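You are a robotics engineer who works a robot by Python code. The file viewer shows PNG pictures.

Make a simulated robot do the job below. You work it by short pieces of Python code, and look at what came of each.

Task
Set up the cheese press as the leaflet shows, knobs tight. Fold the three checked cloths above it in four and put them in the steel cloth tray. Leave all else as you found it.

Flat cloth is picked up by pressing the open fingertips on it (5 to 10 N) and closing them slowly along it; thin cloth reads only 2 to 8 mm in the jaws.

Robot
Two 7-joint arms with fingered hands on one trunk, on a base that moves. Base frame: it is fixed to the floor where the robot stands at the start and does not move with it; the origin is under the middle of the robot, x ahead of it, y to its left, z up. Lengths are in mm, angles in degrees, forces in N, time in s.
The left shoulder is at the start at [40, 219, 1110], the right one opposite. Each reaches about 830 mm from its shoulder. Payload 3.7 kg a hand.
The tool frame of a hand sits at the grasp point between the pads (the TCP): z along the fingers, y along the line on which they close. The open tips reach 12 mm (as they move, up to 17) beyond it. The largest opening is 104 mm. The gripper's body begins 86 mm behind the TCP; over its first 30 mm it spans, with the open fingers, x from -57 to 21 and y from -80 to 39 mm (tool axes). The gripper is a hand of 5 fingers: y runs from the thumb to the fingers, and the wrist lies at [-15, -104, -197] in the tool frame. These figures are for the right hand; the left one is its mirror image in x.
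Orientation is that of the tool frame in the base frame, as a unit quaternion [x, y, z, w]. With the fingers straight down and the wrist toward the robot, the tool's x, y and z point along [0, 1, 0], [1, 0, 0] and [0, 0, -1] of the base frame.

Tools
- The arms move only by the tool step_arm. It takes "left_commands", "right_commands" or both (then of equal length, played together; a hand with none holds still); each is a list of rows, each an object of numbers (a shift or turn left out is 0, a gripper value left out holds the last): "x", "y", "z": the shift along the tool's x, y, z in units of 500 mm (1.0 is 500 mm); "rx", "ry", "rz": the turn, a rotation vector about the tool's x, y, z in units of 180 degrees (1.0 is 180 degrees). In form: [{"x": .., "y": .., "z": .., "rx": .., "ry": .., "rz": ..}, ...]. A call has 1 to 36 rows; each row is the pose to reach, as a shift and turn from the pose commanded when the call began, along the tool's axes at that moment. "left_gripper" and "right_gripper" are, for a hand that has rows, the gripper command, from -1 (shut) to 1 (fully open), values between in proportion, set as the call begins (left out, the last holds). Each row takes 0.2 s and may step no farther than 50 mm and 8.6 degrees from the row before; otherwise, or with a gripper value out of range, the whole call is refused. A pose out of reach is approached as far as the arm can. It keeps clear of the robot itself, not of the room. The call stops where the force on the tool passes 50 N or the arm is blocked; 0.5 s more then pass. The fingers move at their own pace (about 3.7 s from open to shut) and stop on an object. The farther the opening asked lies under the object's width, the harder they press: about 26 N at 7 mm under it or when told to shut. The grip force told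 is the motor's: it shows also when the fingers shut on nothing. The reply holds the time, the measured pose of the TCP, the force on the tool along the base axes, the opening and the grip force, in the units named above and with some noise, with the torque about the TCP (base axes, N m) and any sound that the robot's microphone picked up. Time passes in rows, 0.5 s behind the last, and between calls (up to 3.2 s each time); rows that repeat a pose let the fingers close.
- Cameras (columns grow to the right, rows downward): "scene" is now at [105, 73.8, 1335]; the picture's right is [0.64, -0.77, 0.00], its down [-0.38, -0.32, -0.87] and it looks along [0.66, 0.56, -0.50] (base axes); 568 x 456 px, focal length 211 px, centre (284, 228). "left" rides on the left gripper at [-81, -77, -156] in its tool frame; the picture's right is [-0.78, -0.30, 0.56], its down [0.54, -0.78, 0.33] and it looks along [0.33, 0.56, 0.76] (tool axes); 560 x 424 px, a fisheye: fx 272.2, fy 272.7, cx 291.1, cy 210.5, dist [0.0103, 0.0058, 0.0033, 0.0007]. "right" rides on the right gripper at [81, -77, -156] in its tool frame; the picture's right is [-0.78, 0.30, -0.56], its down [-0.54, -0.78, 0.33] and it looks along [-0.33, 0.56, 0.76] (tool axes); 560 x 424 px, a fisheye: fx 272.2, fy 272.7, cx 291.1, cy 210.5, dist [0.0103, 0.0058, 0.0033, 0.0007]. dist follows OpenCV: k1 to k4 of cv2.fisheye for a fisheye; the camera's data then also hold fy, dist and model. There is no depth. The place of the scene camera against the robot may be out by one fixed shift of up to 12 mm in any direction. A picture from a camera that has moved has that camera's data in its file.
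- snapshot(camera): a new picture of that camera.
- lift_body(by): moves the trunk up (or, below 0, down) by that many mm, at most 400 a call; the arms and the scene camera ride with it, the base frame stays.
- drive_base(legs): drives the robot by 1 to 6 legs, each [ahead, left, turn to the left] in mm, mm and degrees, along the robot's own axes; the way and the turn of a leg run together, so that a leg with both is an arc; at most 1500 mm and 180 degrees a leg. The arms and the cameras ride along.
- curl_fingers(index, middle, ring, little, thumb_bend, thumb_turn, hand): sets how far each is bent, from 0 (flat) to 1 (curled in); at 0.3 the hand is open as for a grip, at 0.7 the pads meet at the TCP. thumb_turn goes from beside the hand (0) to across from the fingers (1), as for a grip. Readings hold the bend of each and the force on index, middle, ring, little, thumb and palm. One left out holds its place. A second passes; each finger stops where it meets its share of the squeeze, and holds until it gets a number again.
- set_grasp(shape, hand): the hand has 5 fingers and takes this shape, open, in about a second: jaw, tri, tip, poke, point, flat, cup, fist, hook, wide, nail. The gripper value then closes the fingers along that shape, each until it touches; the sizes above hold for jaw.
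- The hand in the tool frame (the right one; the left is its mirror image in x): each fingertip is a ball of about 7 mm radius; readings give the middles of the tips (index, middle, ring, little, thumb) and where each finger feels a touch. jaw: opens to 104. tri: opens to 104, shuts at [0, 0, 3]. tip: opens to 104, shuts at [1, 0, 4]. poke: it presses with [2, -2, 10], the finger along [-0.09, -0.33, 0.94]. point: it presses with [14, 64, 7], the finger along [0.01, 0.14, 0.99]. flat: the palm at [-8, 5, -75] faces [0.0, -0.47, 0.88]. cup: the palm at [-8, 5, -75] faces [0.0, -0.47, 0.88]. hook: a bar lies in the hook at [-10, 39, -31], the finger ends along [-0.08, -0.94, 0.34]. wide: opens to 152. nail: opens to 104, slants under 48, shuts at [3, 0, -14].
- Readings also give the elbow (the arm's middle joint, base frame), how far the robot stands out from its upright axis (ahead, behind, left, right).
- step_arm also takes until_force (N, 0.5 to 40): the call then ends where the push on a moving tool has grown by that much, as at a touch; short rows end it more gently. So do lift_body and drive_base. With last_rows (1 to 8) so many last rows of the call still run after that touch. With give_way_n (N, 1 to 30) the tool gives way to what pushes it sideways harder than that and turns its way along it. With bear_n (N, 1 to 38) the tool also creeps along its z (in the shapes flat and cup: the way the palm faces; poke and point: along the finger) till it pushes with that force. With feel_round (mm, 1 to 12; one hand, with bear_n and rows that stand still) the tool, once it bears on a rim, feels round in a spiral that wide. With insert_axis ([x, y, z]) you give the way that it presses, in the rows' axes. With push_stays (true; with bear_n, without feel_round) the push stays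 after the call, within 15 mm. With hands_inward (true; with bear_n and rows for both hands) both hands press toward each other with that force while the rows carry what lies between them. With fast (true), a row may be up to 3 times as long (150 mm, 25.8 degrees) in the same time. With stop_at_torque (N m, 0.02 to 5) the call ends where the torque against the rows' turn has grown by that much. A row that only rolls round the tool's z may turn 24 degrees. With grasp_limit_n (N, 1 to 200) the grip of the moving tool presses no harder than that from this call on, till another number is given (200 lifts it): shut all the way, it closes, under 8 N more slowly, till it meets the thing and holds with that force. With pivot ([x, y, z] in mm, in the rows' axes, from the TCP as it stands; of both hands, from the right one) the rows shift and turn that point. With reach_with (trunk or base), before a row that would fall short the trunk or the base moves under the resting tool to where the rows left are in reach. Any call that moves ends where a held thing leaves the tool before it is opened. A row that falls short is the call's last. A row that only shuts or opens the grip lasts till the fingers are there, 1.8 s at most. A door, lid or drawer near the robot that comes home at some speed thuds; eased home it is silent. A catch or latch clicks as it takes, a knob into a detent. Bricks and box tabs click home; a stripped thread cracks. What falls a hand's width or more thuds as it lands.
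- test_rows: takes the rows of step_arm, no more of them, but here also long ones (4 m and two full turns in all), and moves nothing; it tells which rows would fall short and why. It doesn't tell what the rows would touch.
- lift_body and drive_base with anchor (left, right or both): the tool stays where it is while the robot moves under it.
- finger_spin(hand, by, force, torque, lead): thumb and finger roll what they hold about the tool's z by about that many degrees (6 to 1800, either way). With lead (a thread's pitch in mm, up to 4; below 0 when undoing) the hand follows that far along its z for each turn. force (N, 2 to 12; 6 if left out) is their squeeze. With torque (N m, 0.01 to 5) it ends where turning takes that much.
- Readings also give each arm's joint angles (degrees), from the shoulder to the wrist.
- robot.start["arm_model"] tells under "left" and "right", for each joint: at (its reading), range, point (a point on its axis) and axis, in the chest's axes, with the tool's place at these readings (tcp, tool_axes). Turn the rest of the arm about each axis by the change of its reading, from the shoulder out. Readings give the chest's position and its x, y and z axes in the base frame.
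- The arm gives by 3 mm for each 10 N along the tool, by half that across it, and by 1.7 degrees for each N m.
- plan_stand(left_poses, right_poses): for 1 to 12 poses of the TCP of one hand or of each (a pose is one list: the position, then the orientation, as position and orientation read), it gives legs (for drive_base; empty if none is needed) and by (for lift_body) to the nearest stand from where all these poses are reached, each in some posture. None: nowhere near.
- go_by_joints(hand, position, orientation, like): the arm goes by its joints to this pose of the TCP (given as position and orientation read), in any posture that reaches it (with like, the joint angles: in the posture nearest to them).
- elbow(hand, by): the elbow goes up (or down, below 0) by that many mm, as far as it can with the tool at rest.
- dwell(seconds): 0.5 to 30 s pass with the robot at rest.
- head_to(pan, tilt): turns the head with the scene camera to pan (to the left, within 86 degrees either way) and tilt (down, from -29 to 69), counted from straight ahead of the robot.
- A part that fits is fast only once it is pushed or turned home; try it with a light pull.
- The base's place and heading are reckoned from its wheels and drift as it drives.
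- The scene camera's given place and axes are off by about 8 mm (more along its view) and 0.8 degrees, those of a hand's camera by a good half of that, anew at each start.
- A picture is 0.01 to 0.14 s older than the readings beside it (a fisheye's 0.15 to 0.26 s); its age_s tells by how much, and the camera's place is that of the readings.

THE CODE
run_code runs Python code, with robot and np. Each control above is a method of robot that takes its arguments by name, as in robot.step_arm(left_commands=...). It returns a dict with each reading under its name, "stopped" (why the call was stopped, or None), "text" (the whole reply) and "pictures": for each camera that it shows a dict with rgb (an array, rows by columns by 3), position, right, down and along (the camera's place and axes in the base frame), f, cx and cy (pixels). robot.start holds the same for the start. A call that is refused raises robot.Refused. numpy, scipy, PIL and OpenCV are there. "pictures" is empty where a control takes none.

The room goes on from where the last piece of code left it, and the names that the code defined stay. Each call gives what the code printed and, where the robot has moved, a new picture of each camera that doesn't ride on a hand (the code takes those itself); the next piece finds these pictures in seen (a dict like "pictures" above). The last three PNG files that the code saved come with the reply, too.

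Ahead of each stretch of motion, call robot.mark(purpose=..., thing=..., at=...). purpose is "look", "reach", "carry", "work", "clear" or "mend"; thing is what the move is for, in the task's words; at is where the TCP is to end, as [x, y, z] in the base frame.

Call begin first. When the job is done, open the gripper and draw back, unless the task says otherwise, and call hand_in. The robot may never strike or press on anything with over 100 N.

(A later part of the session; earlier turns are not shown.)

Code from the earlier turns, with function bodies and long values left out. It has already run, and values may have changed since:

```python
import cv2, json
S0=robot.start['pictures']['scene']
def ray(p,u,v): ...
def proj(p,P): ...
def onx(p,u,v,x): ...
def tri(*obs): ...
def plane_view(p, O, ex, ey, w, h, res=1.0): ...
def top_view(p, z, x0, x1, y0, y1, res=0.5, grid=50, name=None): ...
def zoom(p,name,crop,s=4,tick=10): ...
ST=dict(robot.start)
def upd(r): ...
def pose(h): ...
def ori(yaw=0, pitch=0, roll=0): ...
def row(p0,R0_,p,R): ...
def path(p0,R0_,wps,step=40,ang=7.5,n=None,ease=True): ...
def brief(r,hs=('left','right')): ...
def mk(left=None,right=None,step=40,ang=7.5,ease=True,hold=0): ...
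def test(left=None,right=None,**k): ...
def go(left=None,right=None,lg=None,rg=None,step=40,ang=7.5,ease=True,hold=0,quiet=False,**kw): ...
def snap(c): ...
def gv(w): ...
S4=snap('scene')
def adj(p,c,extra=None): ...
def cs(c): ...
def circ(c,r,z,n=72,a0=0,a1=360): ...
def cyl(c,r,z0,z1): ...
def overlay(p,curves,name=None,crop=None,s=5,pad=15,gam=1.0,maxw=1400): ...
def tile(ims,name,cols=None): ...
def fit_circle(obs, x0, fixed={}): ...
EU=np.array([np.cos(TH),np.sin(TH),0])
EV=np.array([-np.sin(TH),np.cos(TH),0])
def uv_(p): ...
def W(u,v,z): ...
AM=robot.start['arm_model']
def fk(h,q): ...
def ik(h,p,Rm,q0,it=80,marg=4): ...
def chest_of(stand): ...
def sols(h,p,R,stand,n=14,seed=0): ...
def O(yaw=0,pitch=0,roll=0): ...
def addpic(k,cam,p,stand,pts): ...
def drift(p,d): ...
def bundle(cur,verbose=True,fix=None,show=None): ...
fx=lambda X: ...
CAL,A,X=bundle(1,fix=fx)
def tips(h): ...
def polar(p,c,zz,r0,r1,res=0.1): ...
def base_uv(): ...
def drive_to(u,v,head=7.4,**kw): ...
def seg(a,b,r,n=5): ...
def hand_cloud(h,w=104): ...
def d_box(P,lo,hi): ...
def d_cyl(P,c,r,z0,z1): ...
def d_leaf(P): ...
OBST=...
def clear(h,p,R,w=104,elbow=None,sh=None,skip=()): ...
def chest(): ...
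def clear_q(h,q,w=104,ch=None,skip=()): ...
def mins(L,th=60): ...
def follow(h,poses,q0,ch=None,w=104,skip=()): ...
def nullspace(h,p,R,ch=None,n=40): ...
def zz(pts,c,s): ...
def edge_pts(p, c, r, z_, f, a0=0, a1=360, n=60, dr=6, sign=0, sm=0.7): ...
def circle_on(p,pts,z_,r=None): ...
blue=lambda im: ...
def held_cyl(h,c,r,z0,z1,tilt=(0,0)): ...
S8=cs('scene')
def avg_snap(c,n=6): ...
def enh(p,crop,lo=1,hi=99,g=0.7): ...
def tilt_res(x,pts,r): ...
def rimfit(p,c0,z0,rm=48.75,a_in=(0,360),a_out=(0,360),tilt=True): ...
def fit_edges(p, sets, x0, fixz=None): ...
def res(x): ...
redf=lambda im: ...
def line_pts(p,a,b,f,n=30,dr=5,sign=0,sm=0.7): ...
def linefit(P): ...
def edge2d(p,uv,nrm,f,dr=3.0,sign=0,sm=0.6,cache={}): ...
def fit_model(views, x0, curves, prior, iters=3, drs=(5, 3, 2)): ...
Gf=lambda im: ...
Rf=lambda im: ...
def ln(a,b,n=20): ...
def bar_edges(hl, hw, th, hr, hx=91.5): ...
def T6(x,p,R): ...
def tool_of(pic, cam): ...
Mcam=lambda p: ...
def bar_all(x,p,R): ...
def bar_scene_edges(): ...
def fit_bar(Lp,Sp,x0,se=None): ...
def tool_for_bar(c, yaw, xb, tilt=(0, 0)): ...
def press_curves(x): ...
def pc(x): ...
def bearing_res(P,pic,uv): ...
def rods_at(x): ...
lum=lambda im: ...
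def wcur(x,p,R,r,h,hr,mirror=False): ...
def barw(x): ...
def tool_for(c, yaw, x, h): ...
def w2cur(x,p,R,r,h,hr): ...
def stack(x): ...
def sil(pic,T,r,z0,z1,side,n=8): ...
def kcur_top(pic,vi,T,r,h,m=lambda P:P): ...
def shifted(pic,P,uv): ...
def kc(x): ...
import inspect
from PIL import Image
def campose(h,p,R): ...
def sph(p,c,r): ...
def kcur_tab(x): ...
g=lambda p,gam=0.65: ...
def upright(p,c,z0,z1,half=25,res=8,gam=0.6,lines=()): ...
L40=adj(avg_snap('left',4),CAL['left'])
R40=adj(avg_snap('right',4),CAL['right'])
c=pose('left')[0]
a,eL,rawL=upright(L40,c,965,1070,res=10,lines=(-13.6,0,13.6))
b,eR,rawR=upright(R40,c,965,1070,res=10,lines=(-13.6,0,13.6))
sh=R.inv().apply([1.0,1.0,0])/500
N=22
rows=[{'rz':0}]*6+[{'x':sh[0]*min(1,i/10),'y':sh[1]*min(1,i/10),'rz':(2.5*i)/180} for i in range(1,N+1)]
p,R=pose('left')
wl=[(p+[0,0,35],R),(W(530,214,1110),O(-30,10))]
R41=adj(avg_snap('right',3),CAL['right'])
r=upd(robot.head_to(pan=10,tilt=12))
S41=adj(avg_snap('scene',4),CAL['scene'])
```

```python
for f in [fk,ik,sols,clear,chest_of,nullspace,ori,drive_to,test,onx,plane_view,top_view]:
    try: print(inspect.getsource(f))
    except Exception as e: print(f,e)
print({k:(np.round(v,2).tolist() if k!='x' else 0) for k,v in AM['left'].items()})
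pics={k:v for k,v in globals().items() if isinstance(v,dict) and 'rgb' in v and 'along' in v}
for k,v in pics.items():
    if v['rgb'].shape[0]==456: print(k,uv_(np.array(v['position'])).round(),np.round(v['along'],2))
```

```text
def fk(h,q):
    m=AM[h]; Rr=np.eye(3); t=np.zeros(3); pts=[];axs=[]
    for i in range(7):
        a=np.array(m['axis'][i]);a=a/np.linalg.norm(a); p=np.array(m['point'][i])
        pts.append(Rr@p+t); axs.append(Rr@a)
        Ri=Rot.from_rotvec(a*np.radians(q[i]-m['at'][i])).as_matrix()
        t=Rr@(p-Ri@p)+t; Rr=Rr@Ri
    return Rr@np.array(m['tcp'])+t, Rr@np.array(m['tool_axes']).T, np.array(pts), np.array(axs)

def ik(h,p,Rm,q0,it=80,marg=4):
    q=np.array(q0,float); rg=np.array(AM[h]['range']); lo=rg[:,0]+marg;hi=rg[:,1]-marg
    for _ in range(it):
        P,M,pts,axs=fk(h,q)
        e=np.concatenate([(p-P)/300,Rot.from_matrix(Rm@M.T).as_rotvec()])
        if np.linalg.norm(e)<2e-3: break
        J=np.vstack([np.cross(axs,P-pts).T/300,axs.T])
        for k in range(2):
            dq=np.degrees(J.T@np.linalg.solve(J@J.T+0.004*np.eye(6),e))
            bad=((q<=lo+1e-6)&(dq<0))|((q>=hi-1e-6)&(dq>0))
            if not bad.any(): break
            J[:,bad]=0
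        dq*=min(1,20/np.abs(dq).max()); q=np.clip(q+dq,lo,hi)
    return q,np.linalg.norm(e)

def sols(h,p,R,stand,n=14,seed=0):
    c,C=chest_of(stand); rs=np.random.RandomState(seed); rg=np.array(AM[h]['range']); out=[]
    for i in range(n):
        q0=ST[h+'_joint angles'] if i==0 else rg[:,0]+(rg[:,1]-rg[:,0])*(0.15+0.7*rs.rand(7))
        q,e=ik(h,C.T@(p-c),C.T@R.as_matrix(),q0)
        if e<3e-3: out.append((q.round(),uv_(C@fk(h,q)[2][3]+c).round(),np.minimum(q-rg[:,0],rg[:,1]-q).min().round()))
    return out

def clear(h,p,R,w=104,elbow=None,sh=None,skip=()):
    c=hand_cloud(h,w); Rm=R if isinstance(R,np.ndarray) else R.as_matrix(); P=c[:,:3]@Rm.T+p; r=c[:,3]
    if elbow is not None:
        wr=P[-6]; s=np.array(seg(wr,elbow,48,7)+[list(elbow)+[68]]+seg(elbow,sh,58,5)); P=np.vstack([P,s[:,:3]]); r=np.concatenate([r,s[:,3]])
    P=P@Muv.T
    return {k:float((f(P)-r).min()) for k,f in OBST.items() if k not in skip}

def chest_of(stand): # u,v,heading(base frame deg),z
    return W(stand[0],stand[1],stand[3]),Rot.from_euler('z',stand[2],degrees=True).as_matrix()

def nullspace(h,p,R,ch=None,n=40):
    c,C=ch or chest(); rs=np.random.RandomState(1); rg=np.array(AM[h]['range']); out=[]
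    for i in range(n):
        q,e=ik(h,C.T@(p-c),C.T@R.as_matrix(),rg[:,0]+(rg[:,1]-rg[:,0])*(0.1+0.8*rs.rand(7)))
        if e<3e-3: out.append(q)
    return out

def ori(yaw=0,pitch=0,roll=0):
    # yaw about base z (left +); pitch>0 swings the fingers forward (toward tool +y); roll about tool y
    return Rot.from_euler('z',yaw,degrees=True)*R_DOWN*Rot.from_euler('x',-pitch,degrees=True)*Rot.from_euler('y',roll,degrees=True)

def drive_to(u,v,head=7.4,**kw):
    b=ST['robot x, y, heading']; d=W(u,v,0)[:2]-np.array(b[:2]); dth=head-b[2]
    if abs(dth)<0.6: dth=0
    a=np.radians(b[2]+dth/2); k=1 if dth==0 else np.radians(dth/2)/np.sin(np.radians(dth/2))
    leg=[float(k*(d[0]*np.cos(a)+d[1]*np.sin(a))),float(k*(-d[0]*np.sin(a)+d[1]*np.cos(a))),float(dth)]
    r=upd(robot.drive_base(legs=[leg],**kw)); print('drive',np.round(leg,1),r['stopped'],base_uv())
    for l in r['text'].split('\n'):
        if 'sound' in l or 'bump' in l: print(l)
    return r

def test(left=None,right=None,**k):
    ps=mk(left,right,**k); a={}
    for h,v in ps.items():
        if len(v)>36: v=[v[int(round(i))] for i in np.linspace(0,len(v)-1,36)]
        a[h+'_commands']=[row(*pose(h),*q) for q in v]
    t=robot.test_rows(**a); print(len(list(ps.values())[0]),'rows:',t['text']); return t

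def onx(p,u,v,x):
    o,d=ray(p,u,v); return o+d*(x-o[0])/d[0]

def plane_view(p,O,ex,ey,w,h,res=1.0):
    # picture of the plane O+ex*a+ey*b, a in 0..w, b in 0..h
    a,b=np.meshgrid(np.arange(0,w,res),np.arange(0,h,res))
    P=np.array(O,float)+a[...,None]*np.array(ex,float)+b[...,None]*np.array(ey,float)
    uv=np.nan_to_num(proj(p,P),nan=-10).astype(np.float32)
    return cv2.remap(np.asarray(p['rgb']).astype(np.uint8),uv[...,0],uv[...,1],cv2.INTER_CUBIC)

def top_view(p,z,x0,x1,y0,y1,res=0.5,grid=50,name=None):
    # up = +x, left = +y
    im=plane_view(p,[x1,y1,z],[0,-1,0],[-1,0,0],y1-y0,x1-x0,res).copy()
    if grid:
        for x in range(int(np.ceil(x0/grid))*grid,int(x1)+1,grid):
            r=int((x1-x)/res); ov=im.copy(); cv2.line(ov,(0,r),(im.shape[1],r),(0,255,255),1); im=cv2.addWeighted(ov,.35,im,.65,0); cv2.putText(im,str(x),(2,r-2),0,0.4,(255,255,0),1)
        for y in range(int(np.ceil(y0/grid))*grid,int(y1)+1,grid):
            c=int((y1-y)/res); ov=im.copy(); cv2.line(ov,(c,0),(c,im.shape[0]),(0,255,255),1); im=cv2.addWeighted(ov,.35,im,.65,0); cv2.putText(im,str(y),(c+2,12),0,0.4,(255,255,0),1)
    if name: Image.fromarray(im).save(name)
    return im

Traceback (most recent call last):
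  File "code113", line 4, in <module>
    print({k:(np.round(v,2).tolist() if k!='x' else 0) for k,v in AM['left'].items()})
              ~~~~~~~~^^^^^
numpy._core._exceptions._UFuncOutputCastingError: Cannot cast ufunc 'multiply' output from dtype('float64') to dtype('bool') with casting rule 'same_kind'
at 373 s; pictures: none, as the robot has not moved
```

```python
print(AM['left'])
pics={k:v for k,v in globals().items() if isinstance(v,dict) and 'rgb' in v and 'along' in v}
for k,v in pics.items():
    if v['rgb'].shape[0]==456: print(k,uv_(np.array(v['position'])).round(),np.round(v['along'],2), proj(v,W(850,540,1660)[None]).round())
for k,v in pics.items():
    if v['rgb'].shape[0]!=456:
        q=proj(v,np.array([W(810,440,1438),W(850,540,1660)]))
        if np.linalg.norm(q[0]-[291,210])<300 and 0<q[0,1]<424 and 0<q[0,0]<560: print(k,uv_(np.array(v['position'])).round(),q.round().tolist())
```

```text
{'at': [58.61, 119.87, -58.4, 119.66, 102.52, -49.02, 4.18], 'range': [[-66.0, 170.0], [-23.0, 147.0], [-147.0, 147.0], [2.0, 144.0], [-164.0, 164.0], [-115.0, 115.0], [-172.0, 172.0]], 'point': [[39.5, 148.1, 0.9], [39.5, 216.6, 1.1], [-1.0, 299.1, 25.9], [-77.4, 500.0, 85.2], [17.5, 513.6, 83.5], [215.7, 501.6, 68.8], [248.6, 501.4, 24.8]], 'axis': [[0.0, -1.0, -0.0023], [0.5204, -0.0019, 0.8539], [0.4253, -0.8666, -0.2611], [-0.0552, 0.2631, -0.9632], [-0.9955, 0.0603, 0.0736], [-0.0636, -0.997, -0.0437], [-0.5995, 0.0032, 0.8004]], 'slides': [False, False, False, False, False, False, False], 'tcp': [319.4, 486.0, -128.7], 'tool_axes': [[0.0053, 1.0, 0.0], [1.0, -0.0053, -0.0029], [-0.0029, 0.0, -1.0]]}
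S0 [ 114.   60. 1335.] [ 0.66  0.56 -0.5 ] [[282. -25.]]
S1 [  51.  110. 1350.] [ 0.13  0.92 -0.38] [[582.  -9.]]
S2 [ 116.  -60. 1345.] [ 0.82 -0.38 -0.42] [[-1107.  -411.]]
S3 [  16. -112. 1345.] [ 0.08 -0.9  -0.42] [[nan nan]]
S [  16. -112. 1345.] [ 0.08 -0.9  -0.42] [[nan nan]]
S4 [ 109.   67. 1335.] [ 0.61  0.61 -0.5 ] [[311. -27.]]
S5 [  85.   -0. 1263.] [ 0.38  0.11 -0.92] [[nan nan]]
S6 [ 225.  276. 1388.] [ 0.73  0.03 -0.68] [[  17. -265.]]
S6r [ 226.  284. 1403.] [ 0.74  0.03 -0.67] [[  43. -232.]]
S7 [ 227.  276. 1389.] [ 0.73  0.03 -0.68] [[  15. -265.]]
S8 [ 370.  349. 1388.] [ 0.73  0.03 -0.68] [[ -47. -470.]]
S9 [ 233.  280. 1388.] [ 0.73  0.03 -0.68] [[  12. -274.]]
S10r [ 234.  190. 1400.] [ 0.74  0.09 -0.67] [[  12. -228.]]
S10 [ 236.  182. 1386.] [ 0.73  0.09 -0.68] [[ -17. -261.]]
S11 [ 236.  180. 1385.] [ 0.73  0.09 -0.68] [[ -20. -262.]]
S12 [ 236.  180. 1385.] [ 0.73  0.09 -0.68] [[ -20. -262.]]
S13 [ 236.  180. 1385.] [ 0.73  0.09 -0.68] [[ -19. -262.]]
S14 [ 236.  180. 1385.] [ 0.73  0.09 -0.68] [[ -19. -261.]]
S15 [ 235.  185. 1386.] [ 0.73  0.09 -0.68] [[ -13. -260.]]
S16 [ 241.  284. 1387.] [ 0.73  0.1  -0.68] [[  73. -263.]]
S17 [ 242.  279. 1386.] [ 0.73  0.1  -0.68] [[  68. -263.]]
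S18r [ 238.  288. 1402.] [ 0.74  0.1  -0.67] [[  95. -223.]]
S18 [ 240.  280. 1388.] [ 0.73  0.1  -0.68] [[  71. -258.]]
pS [ 240.  280. 1388.] [ 0.73  0.1  -0.68] [[  71. -258.]]
S40 [ 240.  280. 1382.] [ 0.73  0.1  -0.68] [[  68. -269.]]
S41 [ 261.  302. 1442.] [ 0.93  0.3  -0.22] [[233.  97.]]
at 373 s; pictures: none, as the robot has not moved
```

```python
zoom(S41,'s.png',(120,30,480,270),4)
zoom(S0,'r.png',(190,0,500,170),4.5)
zoom(S4,'l.png',(210,0,520,170),4.5)
```

```text
at 373 s; pictures: s.png, r.png, l.png
```

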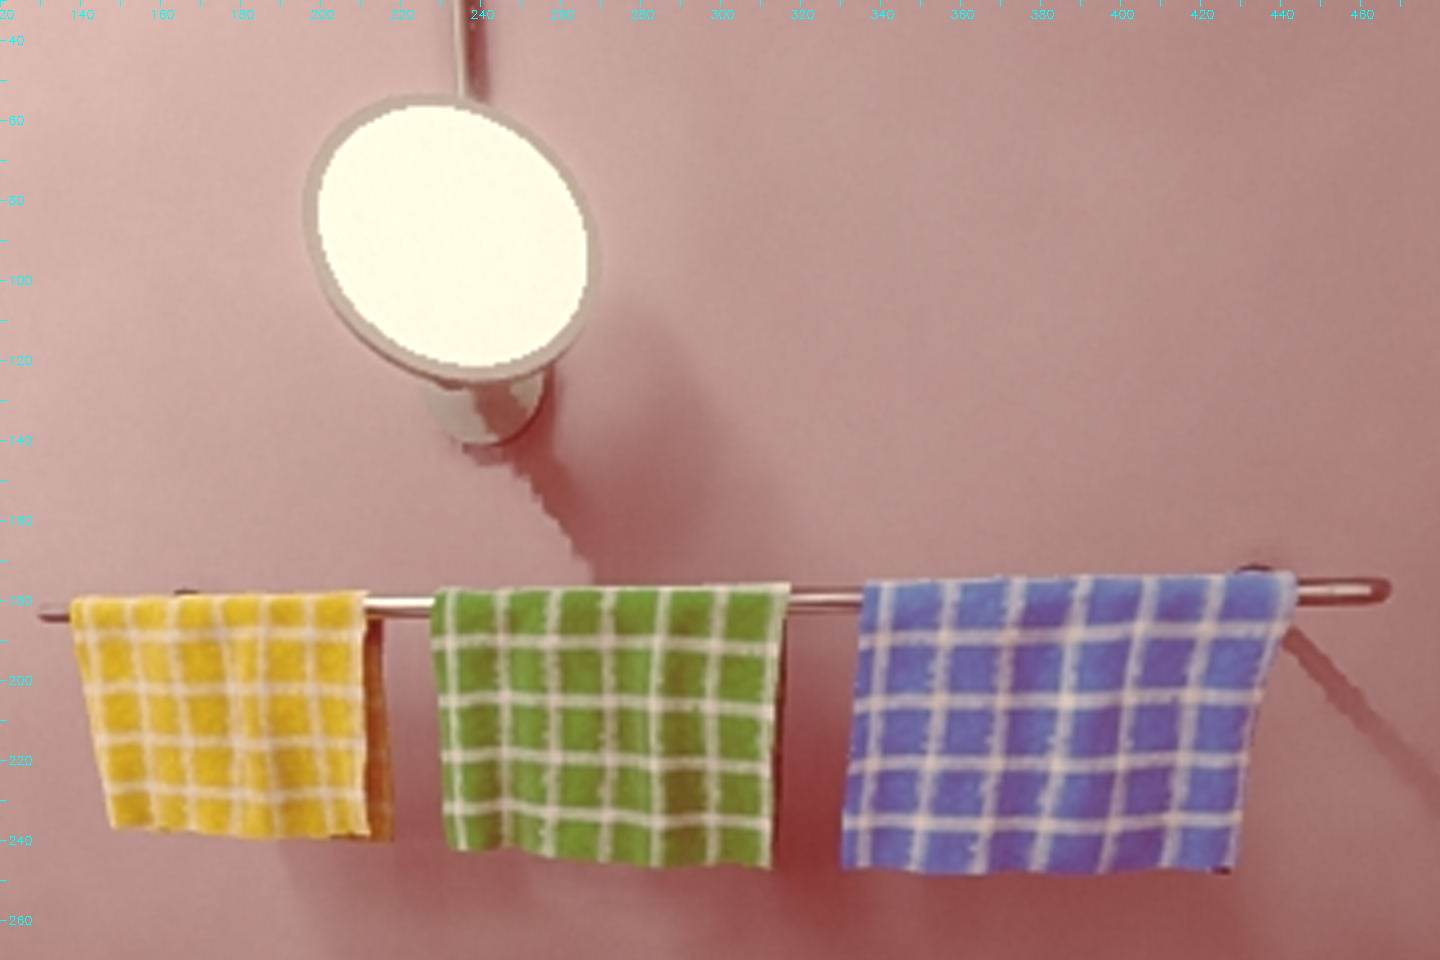

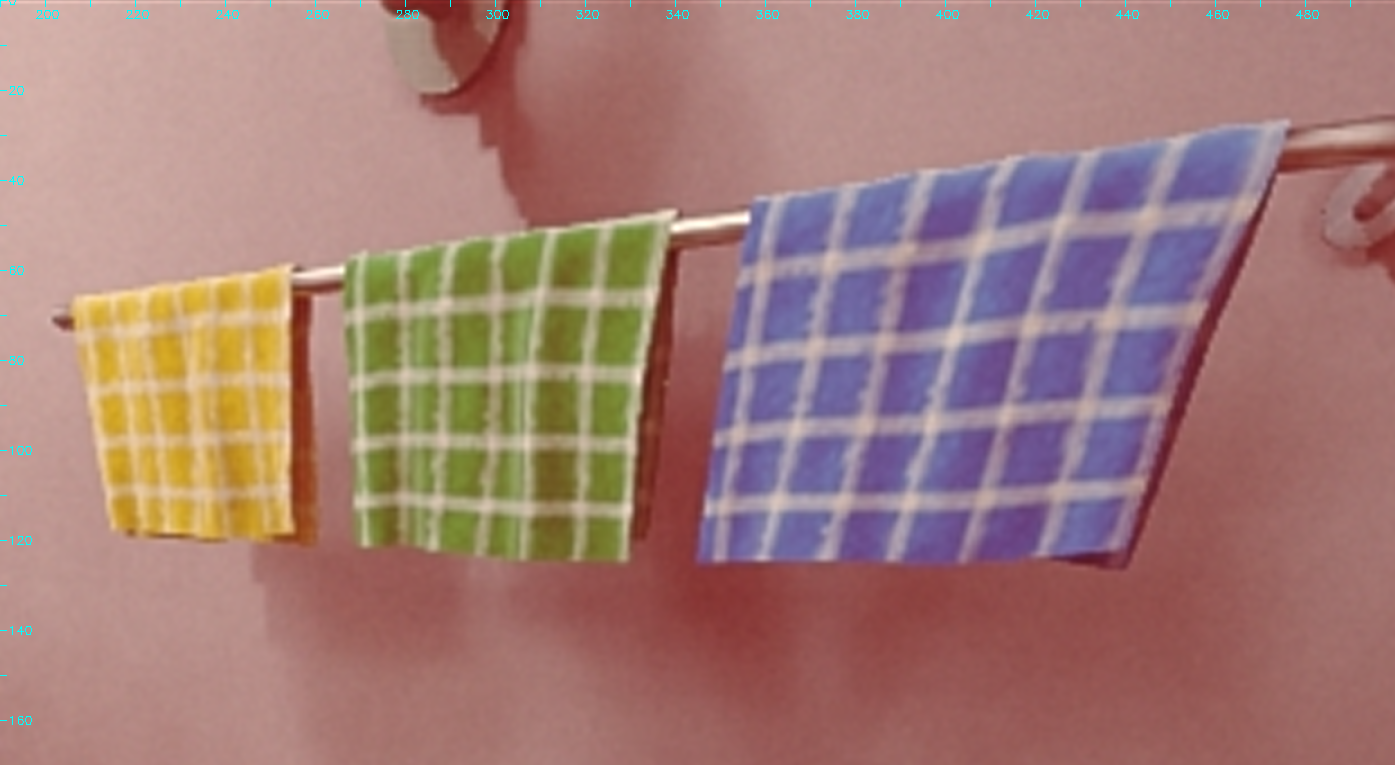

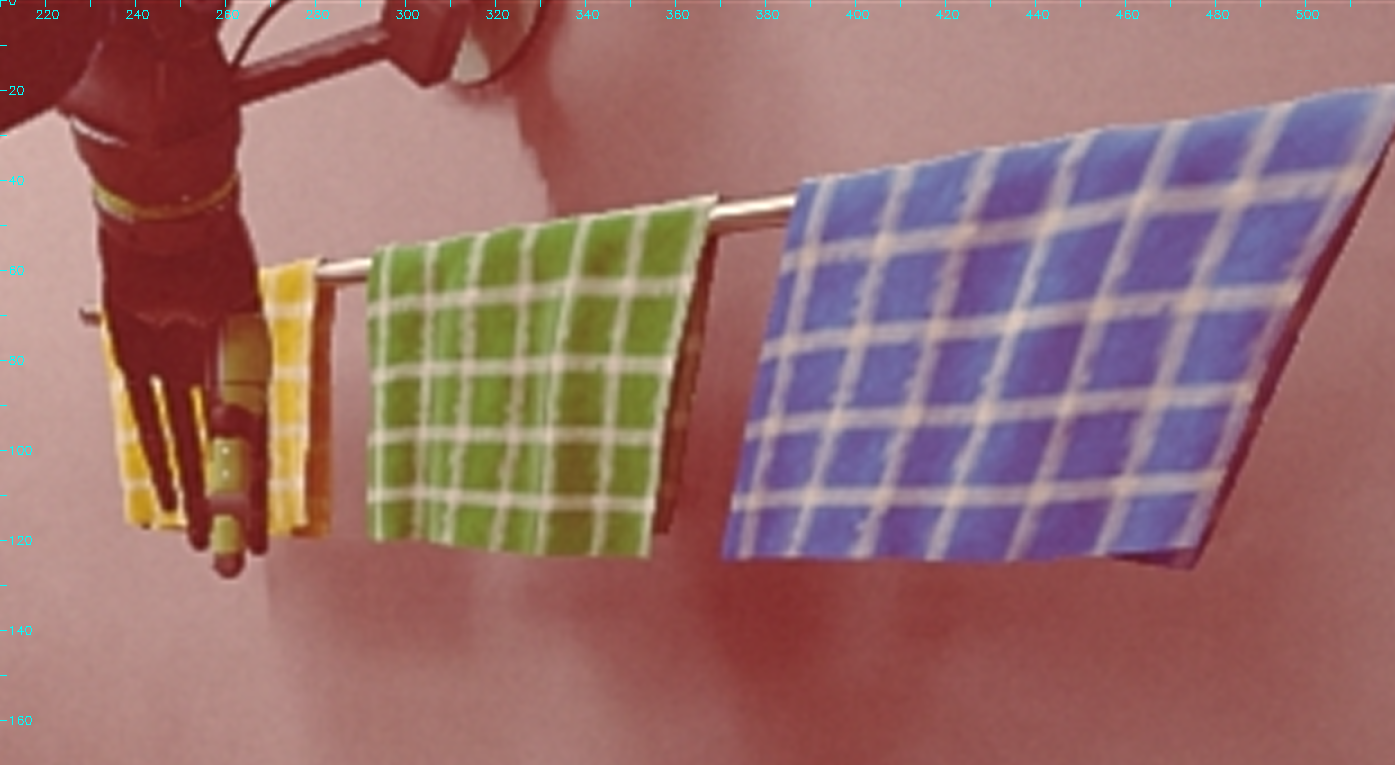

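```python
S0a=adj(S0,CAL['scene'])
pts={'blueTL':((335.7,175.5),(357,44)),'blueTR':((443.7,173),(475.5,27)),'greenTL':((228,177.5),(266.5,57)),'greenTR':((317.3,175.7),(340,47)),'yelTL':((138,179.5),(206.5,66)),'yelTR':((211.5,177.5),(255,59)),
'blueBL':((330.5,247),(345.5,125)),'greenBL':((232,242.3),(269.5,121.5)),'greenBR':((312.5,247),(329.5,125)),'yelBL':((148,237),(215,117.5)),'yelBR':((212.3,238.5),(255.3,118.5)),'yelBRb':((218,240),(260.5,121)),'blueBR':((428,247),(440,124)),'railL':((130,183.3),(202,71.5)),'plate':((241,141),(287,21))}
for k,(a,b) in pts.items():
    Xp,e=tri((S41,*a),(S0a,*b)); print(k,uv_(Xp),e)
# lamp rim cone
rim=np.array([(196,82),(199,68),(210,57.5),(226,53),(242,56),(257,66),(267,80),(270,94),(266,109),(255,121),(240,126),(224,122),(209,112),(199,97)],float)
D=np.array([ray(S41,*q)[1]/np.linalg.norm(ray(S41,*q)[1]) for q in rim]); 
for uu in (750,800,850,900):
    P=np.array([S41['position']+d*((uu-uv_(S41['position'])[0])/(d@EU)) for d in D]); Q=np.array([uv_(p) for p in P]); print(uu,Q.min(0),Q.max(0),proj(S0a,P)[:,1].max().round())
```

```text
blueTL [ 807.5  271.3 1449.8] [1.1, 1.1]
blueTR [ 805.9   35.4 1449.6] [1.8, 1.8]
greenTL [ 804.2  552.1 1450.1] [1.7, 1.7]
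greenTR [ 810.2  316.2 1449.8] [1.7, 1.7]
yelTL [ 808.9  837.  1450.1] [2.2, 2.2]
yelTR [ 811.8  604.3 1450.9] [2.1, 2.1]
blueBL [ 813.5  277.7 1264.4] [0.7, 0.7]
greenBL [ 813.2  558.5 1267.5] [0.9, 0.9]
greenBR [ 807.6  325.7 1263.9] [1.3, 1.3]
yelBL [ 805.1  831.8 1276.9] [1.8, 1.8]
yelBR [ 808.7  618.3 1277.3] [2.3, 2.3]
yelBRb [ 829.   611.2 1267.5] [1.8, 1.8]
blueBR [ 813.6   42.1 1273.7] [0.7, 0.7]
railL [ 826.6  886.5 1438.9] [3.6, 3.6]
plate [ 946.3  563.6 1564.4] [2.6, 2.6]
750 [ 750.   416.6 1562.8] [ 750.   585.3 1707. ] -7.0
800 [ 800.   428.3 1575.1] [ 800.   614.3 1734.1] -4.0
850 [ 850.   440.1 1587.4] [ 850.   643.3 1761.2] -3.0
900 [ 900.   451.8 1599.8] [ 900.   672.3 1788.3] -1.0
at 373 s; pictures: none, as the robot has not moved
```

```python
box=np.array([W(u,v,z) for u in (700,950) for v in (460,790) for z in (847,900)])
def vis(p):
    q=proj(p,box); H,Wd=p['rgb'].shape[:2]
    return np.mean((q[:,0]>0)&(q[:,0]<Wd)&(q[:,1]>0)&(q[:,1]<H))
for k,v in pics.items():
    if vis(v)>0.4: print(k,uv_(np.array(v['position'])).round(),vis(v))
q=proj(S8,box); zoom(S8,'s.png',(int(q[:,0].min())-10,int(q[:,1].min())-10,int(q[:,0].max())+10,int(q[:,1].max())+10),8)
q=proj(S0a,box); zoom(S0a,'l.png',(int(q[:,0].min())-10,int(q[:,1].min())-10,int(q[:,0].max())+10,int(q[:,1].max())+10),10)
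```

```text
S0 [ 114.   60. 1335.] 1.0
L0 [ 294.  375. 1135.] 1.0
S1 [  51.  110. 1350.] 1.0
L1 [ 518.  334. 1437.] 1.0
S4 [ 109.   67. 1335.] 1.0
S5 [  85.   -0. 1263.] 1.0
S6 [ 225.  276. 1388.] 1.0
R1 [ 606.  228. 1238.] 0.625
L2 [ 383.  778. 1271.] 1.0
R1r [ 610.  230. 1237.] 0.625
L2r [ 381.  777. 1270.] 1.0
S6r [ 226.  284. 1403.] 1.0
S7 [ 227.  276. 1389.] 1.0
S8 [ 370.  349. 1388.] 1.0
R9r [ 482.  212. 1182.] 0.5
L3r [ 389.  780. 1270.] 1.0
L3 [ 391.  783. 1271.] 1.0
S9 [ 233.  280. 1388.] 1.0
L4 [ 466.  766. 1093.] 0.75
L5 [ 465.  764. 1040.] 0.625
R10 [ 658.  384. 1092.] 0.625
R11 [ 663.  384. 1044.] 0.5
R14r [ 474.  203. 1204.] 0.625
R14 [ 470.  203. 1206.] 0.625
L9r [ 751.  907. 1092.] 1.0
L9 [ 754.  905. 1094.] 1.0
L10 [ 757.  904. 1018.] 0.875
L11 [ 401.  301. 1339.] 1.0
S10r [ 234.  190. 1400.] 1.0
S10 [ 236.  182. 1386.] 1.0
L12 [ 471.   31. 1199.] 1.0
S11 [ 236.  180. 1385.] 1.0
L13 [ 462.   26. 1188.] 1.0
S12 [ 236.  180. 1385.] 1.0
L14 [ 463.   27. 1139.] 1.0
S13 [ 236.  180. 1385.] 1.0
L15 [ 456.   79. 1277.] 1.0
S14 [ 236.  180. 1385.] 1.0
R17 [ 475.  139. 1257.] 0.5
S15 [ 235.  185. 1386.] 1.0
L16 [ 586.  734. 1109.] 0.5
S16 [ 241.  284. 1387.] 1.0
L17 [ 573.  766. 1023.] 0.5
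L18 [ 573.  767. 1022.] 0.5
L19 [ 443.  119. 1279.] 0.5
S17 [ 242.  279. 1386.] 1.0
L21r [ 319.  223. 1108.] 0.5
S18r [ 238.  288. 1402.] 1.0
L21 [ 322.  223. 1110.] 0.5
S18 [ 240.  280. 1388.] 1.0
L21s [ 325.  226. 1109.] 0.5
L22 [ 318.  223. 1108.] 0.5
pL [ 322.  223. 1110.] 0.5
pS [ 240.  280. 1388.] 1.0
pL0 [ 322.  223. 1110.] 0.5
pL1 [ 322.  223. 1110.] 0.5
L30 [ 323.  224. 1043.] 0.5
L31 [ 324.  221. 1014.] 0.5
L32 [ 324.  223. 1014.] 0.5
L33 [ 447.  193. 1217.] 0.75
L34 [ 449.  192. 1197.] 0.75
L35 [ 449.  192. 1197.] 0.75
L36 [ 446.  191. 1194.] 0.75
L37 [ 445.  192. 1180.] 0.75
L38 [ 444.  191. 1174.] 0.75
L40 [ 461.  158. 1176.] 1.0
S40 [ 240.  280. 1382.] 1.0
L41 [ 402.  196. 1253.] 0.75
S41 [ 261.  302. 1442.] 1.0
at 373 s; pictures: s.png, l.png
```

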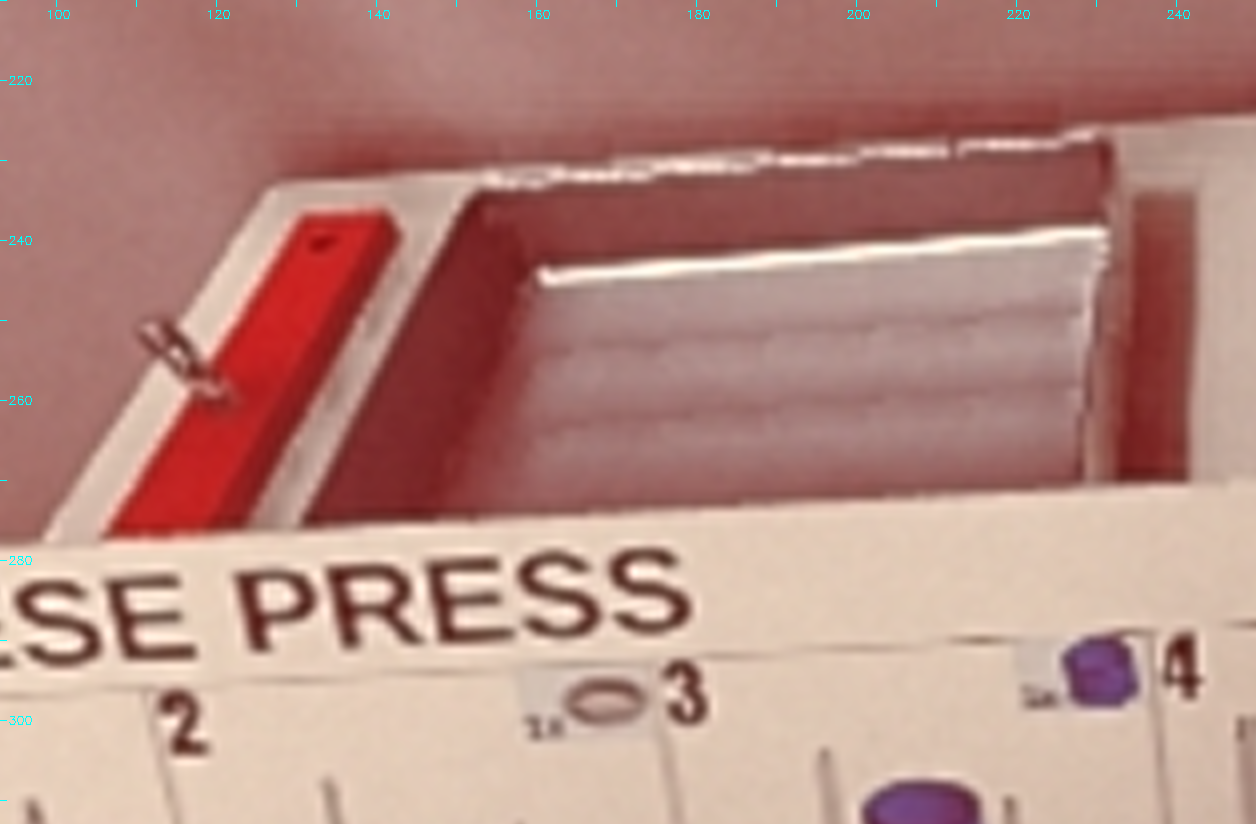

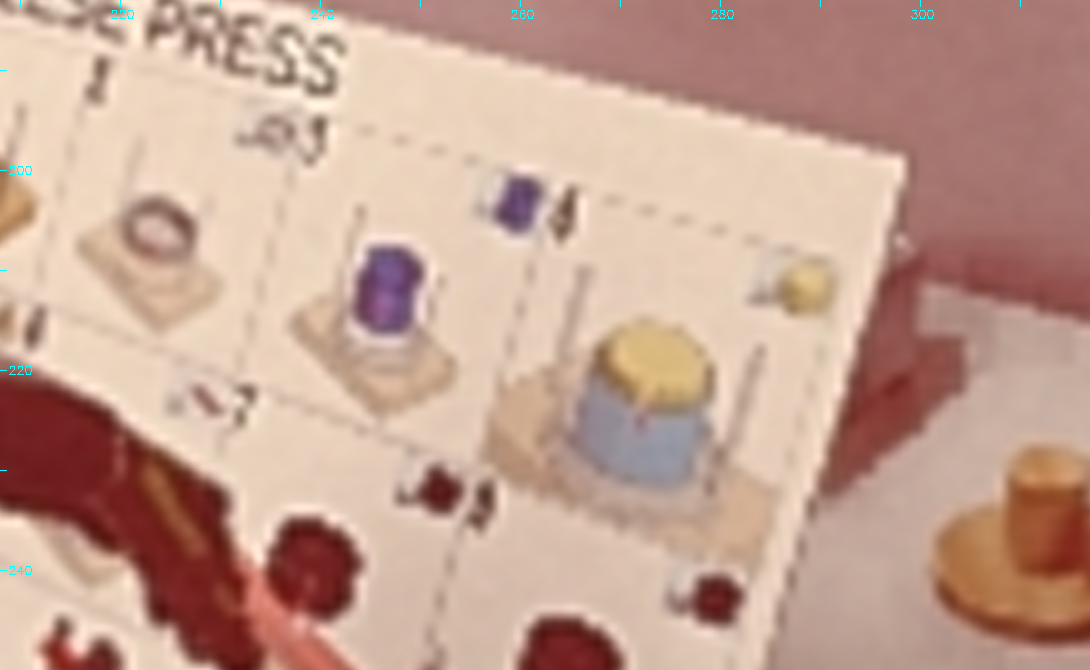

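```python
ims=[np.asarray(pics[k]['rgb']).astype(np.uint8) for k in ('L9','L1','R10','L11','L10','R1')]
Image.fromarray(np.vstack([np.hstack(ims[:3]),np.hstack(ims[3:])])).save('s.png')
def tview(p,z,u0,u1,v0,v1,res=0.5,grid=50,gam=0.8):
    im=plane_view(p,W(u1,v1,z),-EV,-EU,v1-v0,u1-u0,res).copy(); im=(255*(im/255.)**gam).astype(np.uint8)
    for x in range(int(np.ceil(u0/grid))*grid,int(u1)+1,grid):
        r=int((u1-x)/res); ov=im.copy(); cv2.line(ov,(0,r),(im.shape[1],r),(0,255,255),1); im=cv2.addWeighted(ov,.3,im,.7,0); cv2.putText(im,str(x),(2,r-2),0,0.4,(255,255,0),1)
    for y in range(int(np.ceil(v0/grid))*grid,int(v1)+1,grid):
        c=int((v1-y)/res); ov=im.copy(); cv2.line(ov,(c,0),(c,im.shape[0]),(0,255,255),1); im=cv2.addWeighted(ov,.3,im,.7,0); cv2.putText(im,str(y),(c+2,12),0,0.4,(255,255,0),1)
    return im
ims=[tview(pics[k],897,660,1000,440,820,0.7) for k in ('L9','L1','R10','L11','S8','R1')]
Image.fromarray(np.vstack([np.hstack(ims[:3]),np.hstack(ims[3:])])).save('l.png')
```

```text
at 373 s; pictures: s.png, l.png
```

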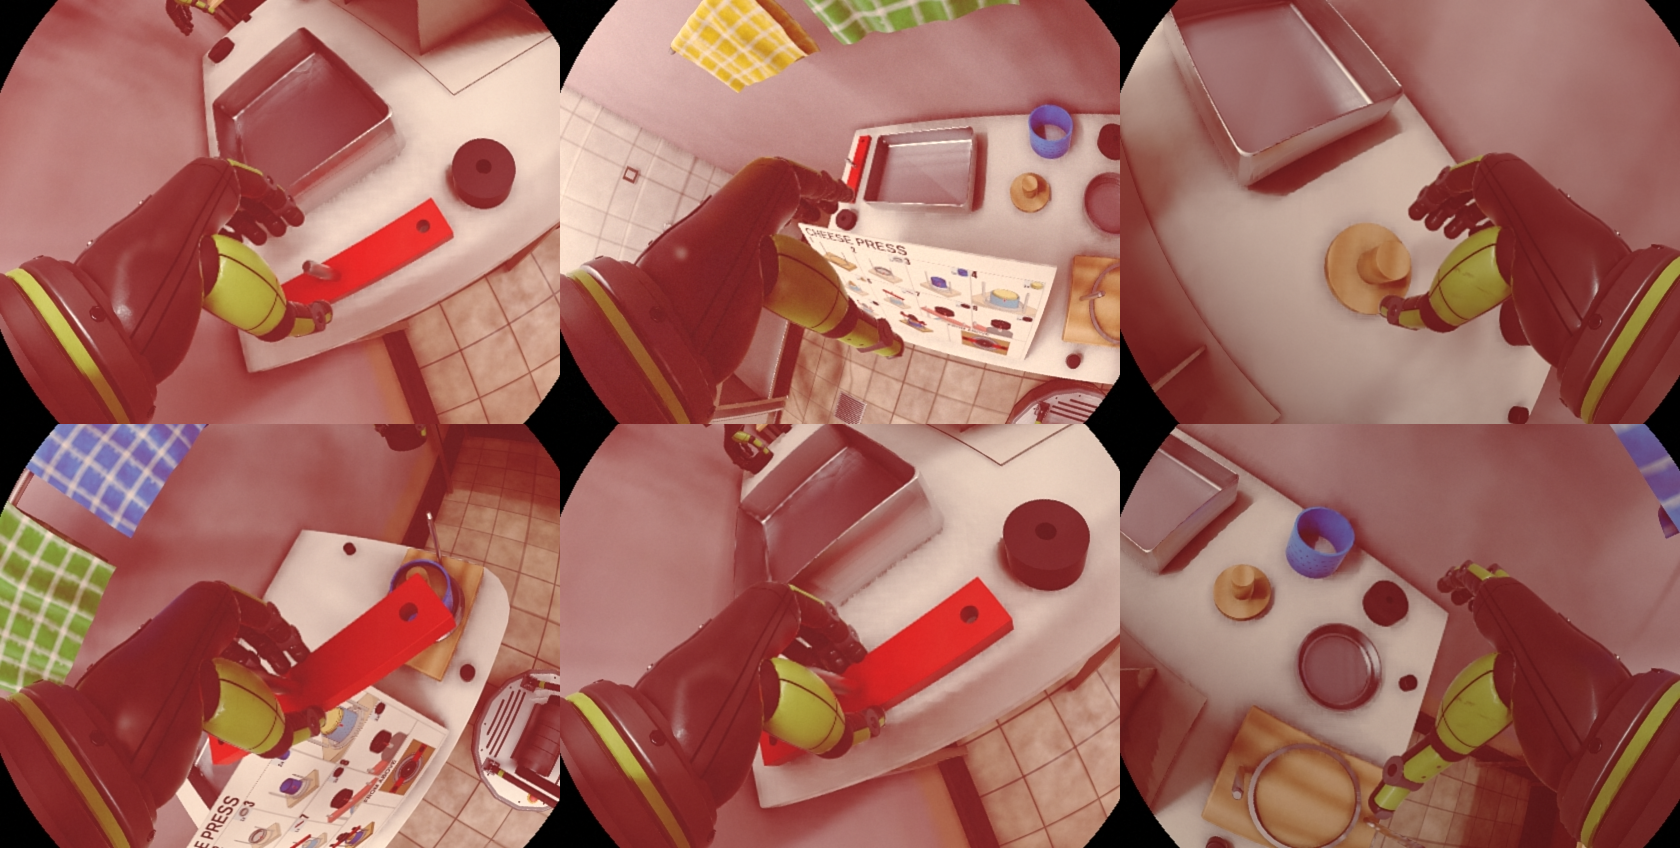

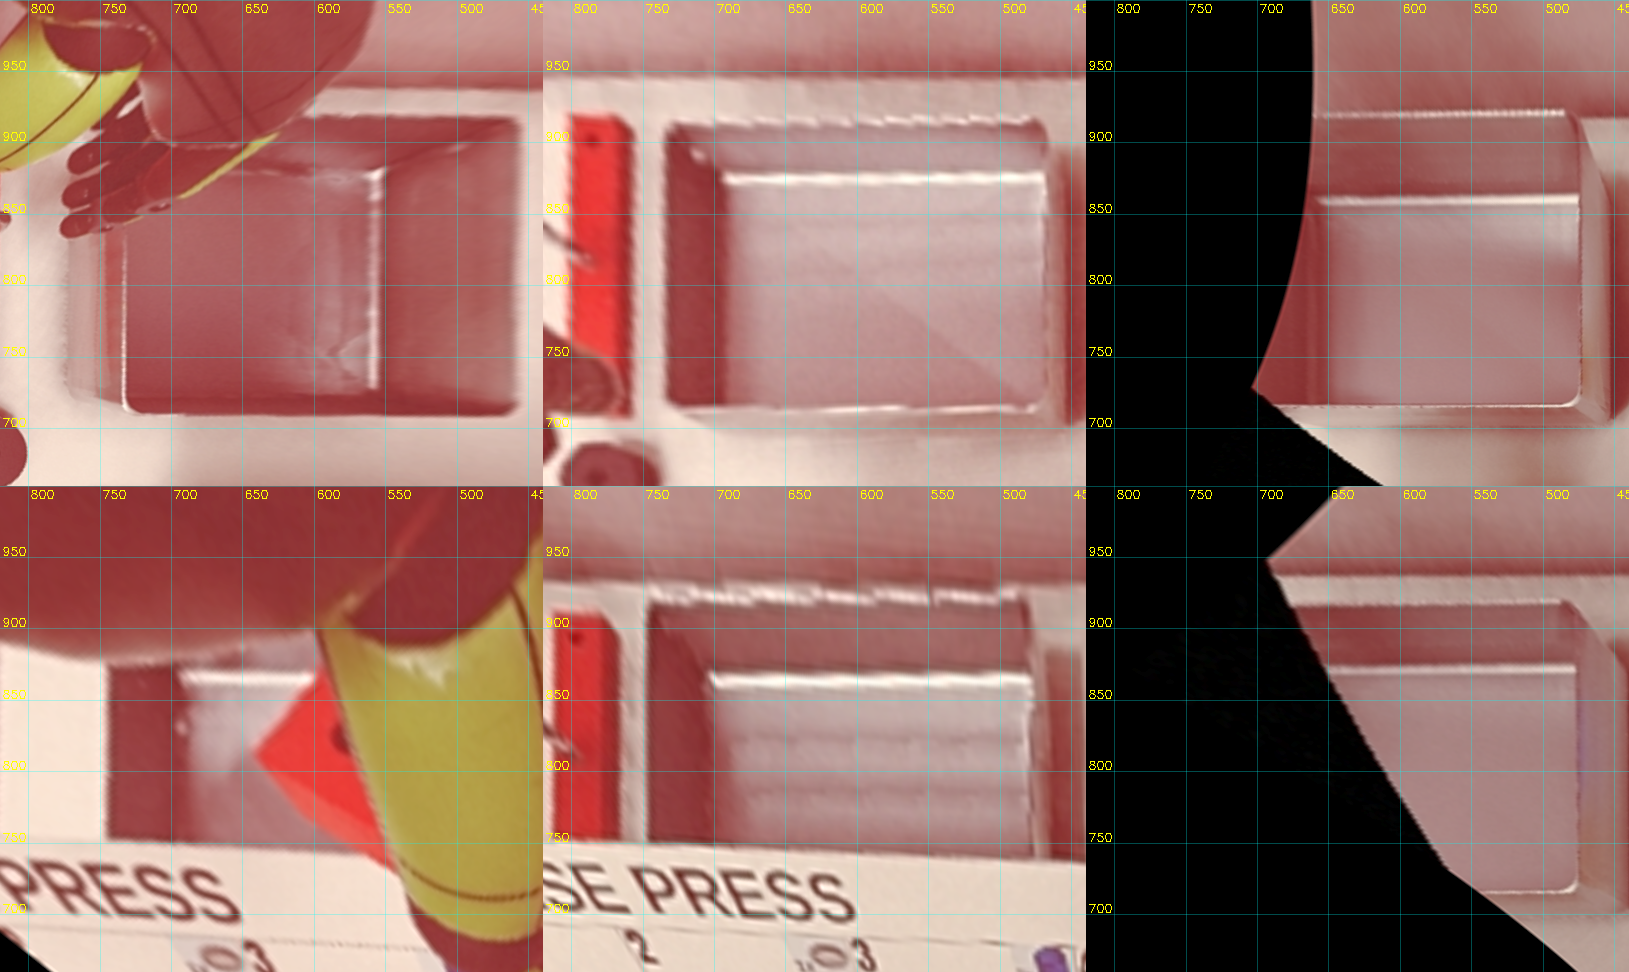

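```python
src=inspect.getsource(OBST['leaflet']); print(src)
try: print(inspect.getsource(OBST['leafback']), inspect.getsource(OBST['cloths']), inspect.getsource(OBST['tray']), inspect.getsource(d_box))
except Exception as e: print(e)
ims=[np.asarray(pics[k]['rgb']).astype(np.uint8) for k in ('L9','L10','R10','R11')]
q=zoom(g(pics['L9'],0.7),None,(360,0,560,130),4); q2=zoom(g(pics['R10'],0.6),None,(0,294,200,424),4); q3=zoom(g(pics['R1'],0.6),None,(0,200,200,330),4); q4=zoom(g(pics['L10'],0.7),None,(360,0,560,130),4)
Image.fromarray(np.vstack([np.hstack([q,q2]),np.hstack([q3,q4])])).save('s.png')
```

```text
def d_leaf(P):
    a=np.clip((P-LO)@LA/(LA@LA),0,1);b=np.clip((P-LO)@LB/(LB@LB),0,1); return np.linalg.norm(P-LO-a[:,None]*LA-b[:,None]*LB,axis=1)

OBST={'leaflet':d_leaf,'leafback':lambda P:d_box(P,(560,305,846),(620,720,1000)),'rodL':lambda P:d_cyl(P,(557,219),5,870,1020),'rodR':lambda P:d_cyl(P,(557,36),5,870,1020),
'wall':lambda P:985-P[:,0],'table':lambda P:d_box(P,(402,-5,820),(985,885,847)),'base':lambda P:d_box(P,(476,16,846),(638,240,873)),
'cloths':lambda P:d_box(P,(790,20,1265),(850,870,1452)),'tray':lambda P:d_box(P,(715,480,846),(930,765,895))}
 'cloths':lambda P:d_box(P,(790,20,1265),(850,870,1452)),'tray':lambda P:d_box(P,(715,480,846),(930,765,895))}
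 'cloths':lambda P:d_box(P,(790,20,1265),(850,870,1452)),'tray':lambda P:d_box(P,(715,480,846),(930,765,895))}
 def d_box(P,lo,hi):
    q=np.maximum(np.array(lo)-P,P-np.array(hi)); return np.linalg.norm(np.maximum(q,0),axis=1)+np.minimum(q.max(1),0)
at 373 s; pictures: s.png
```

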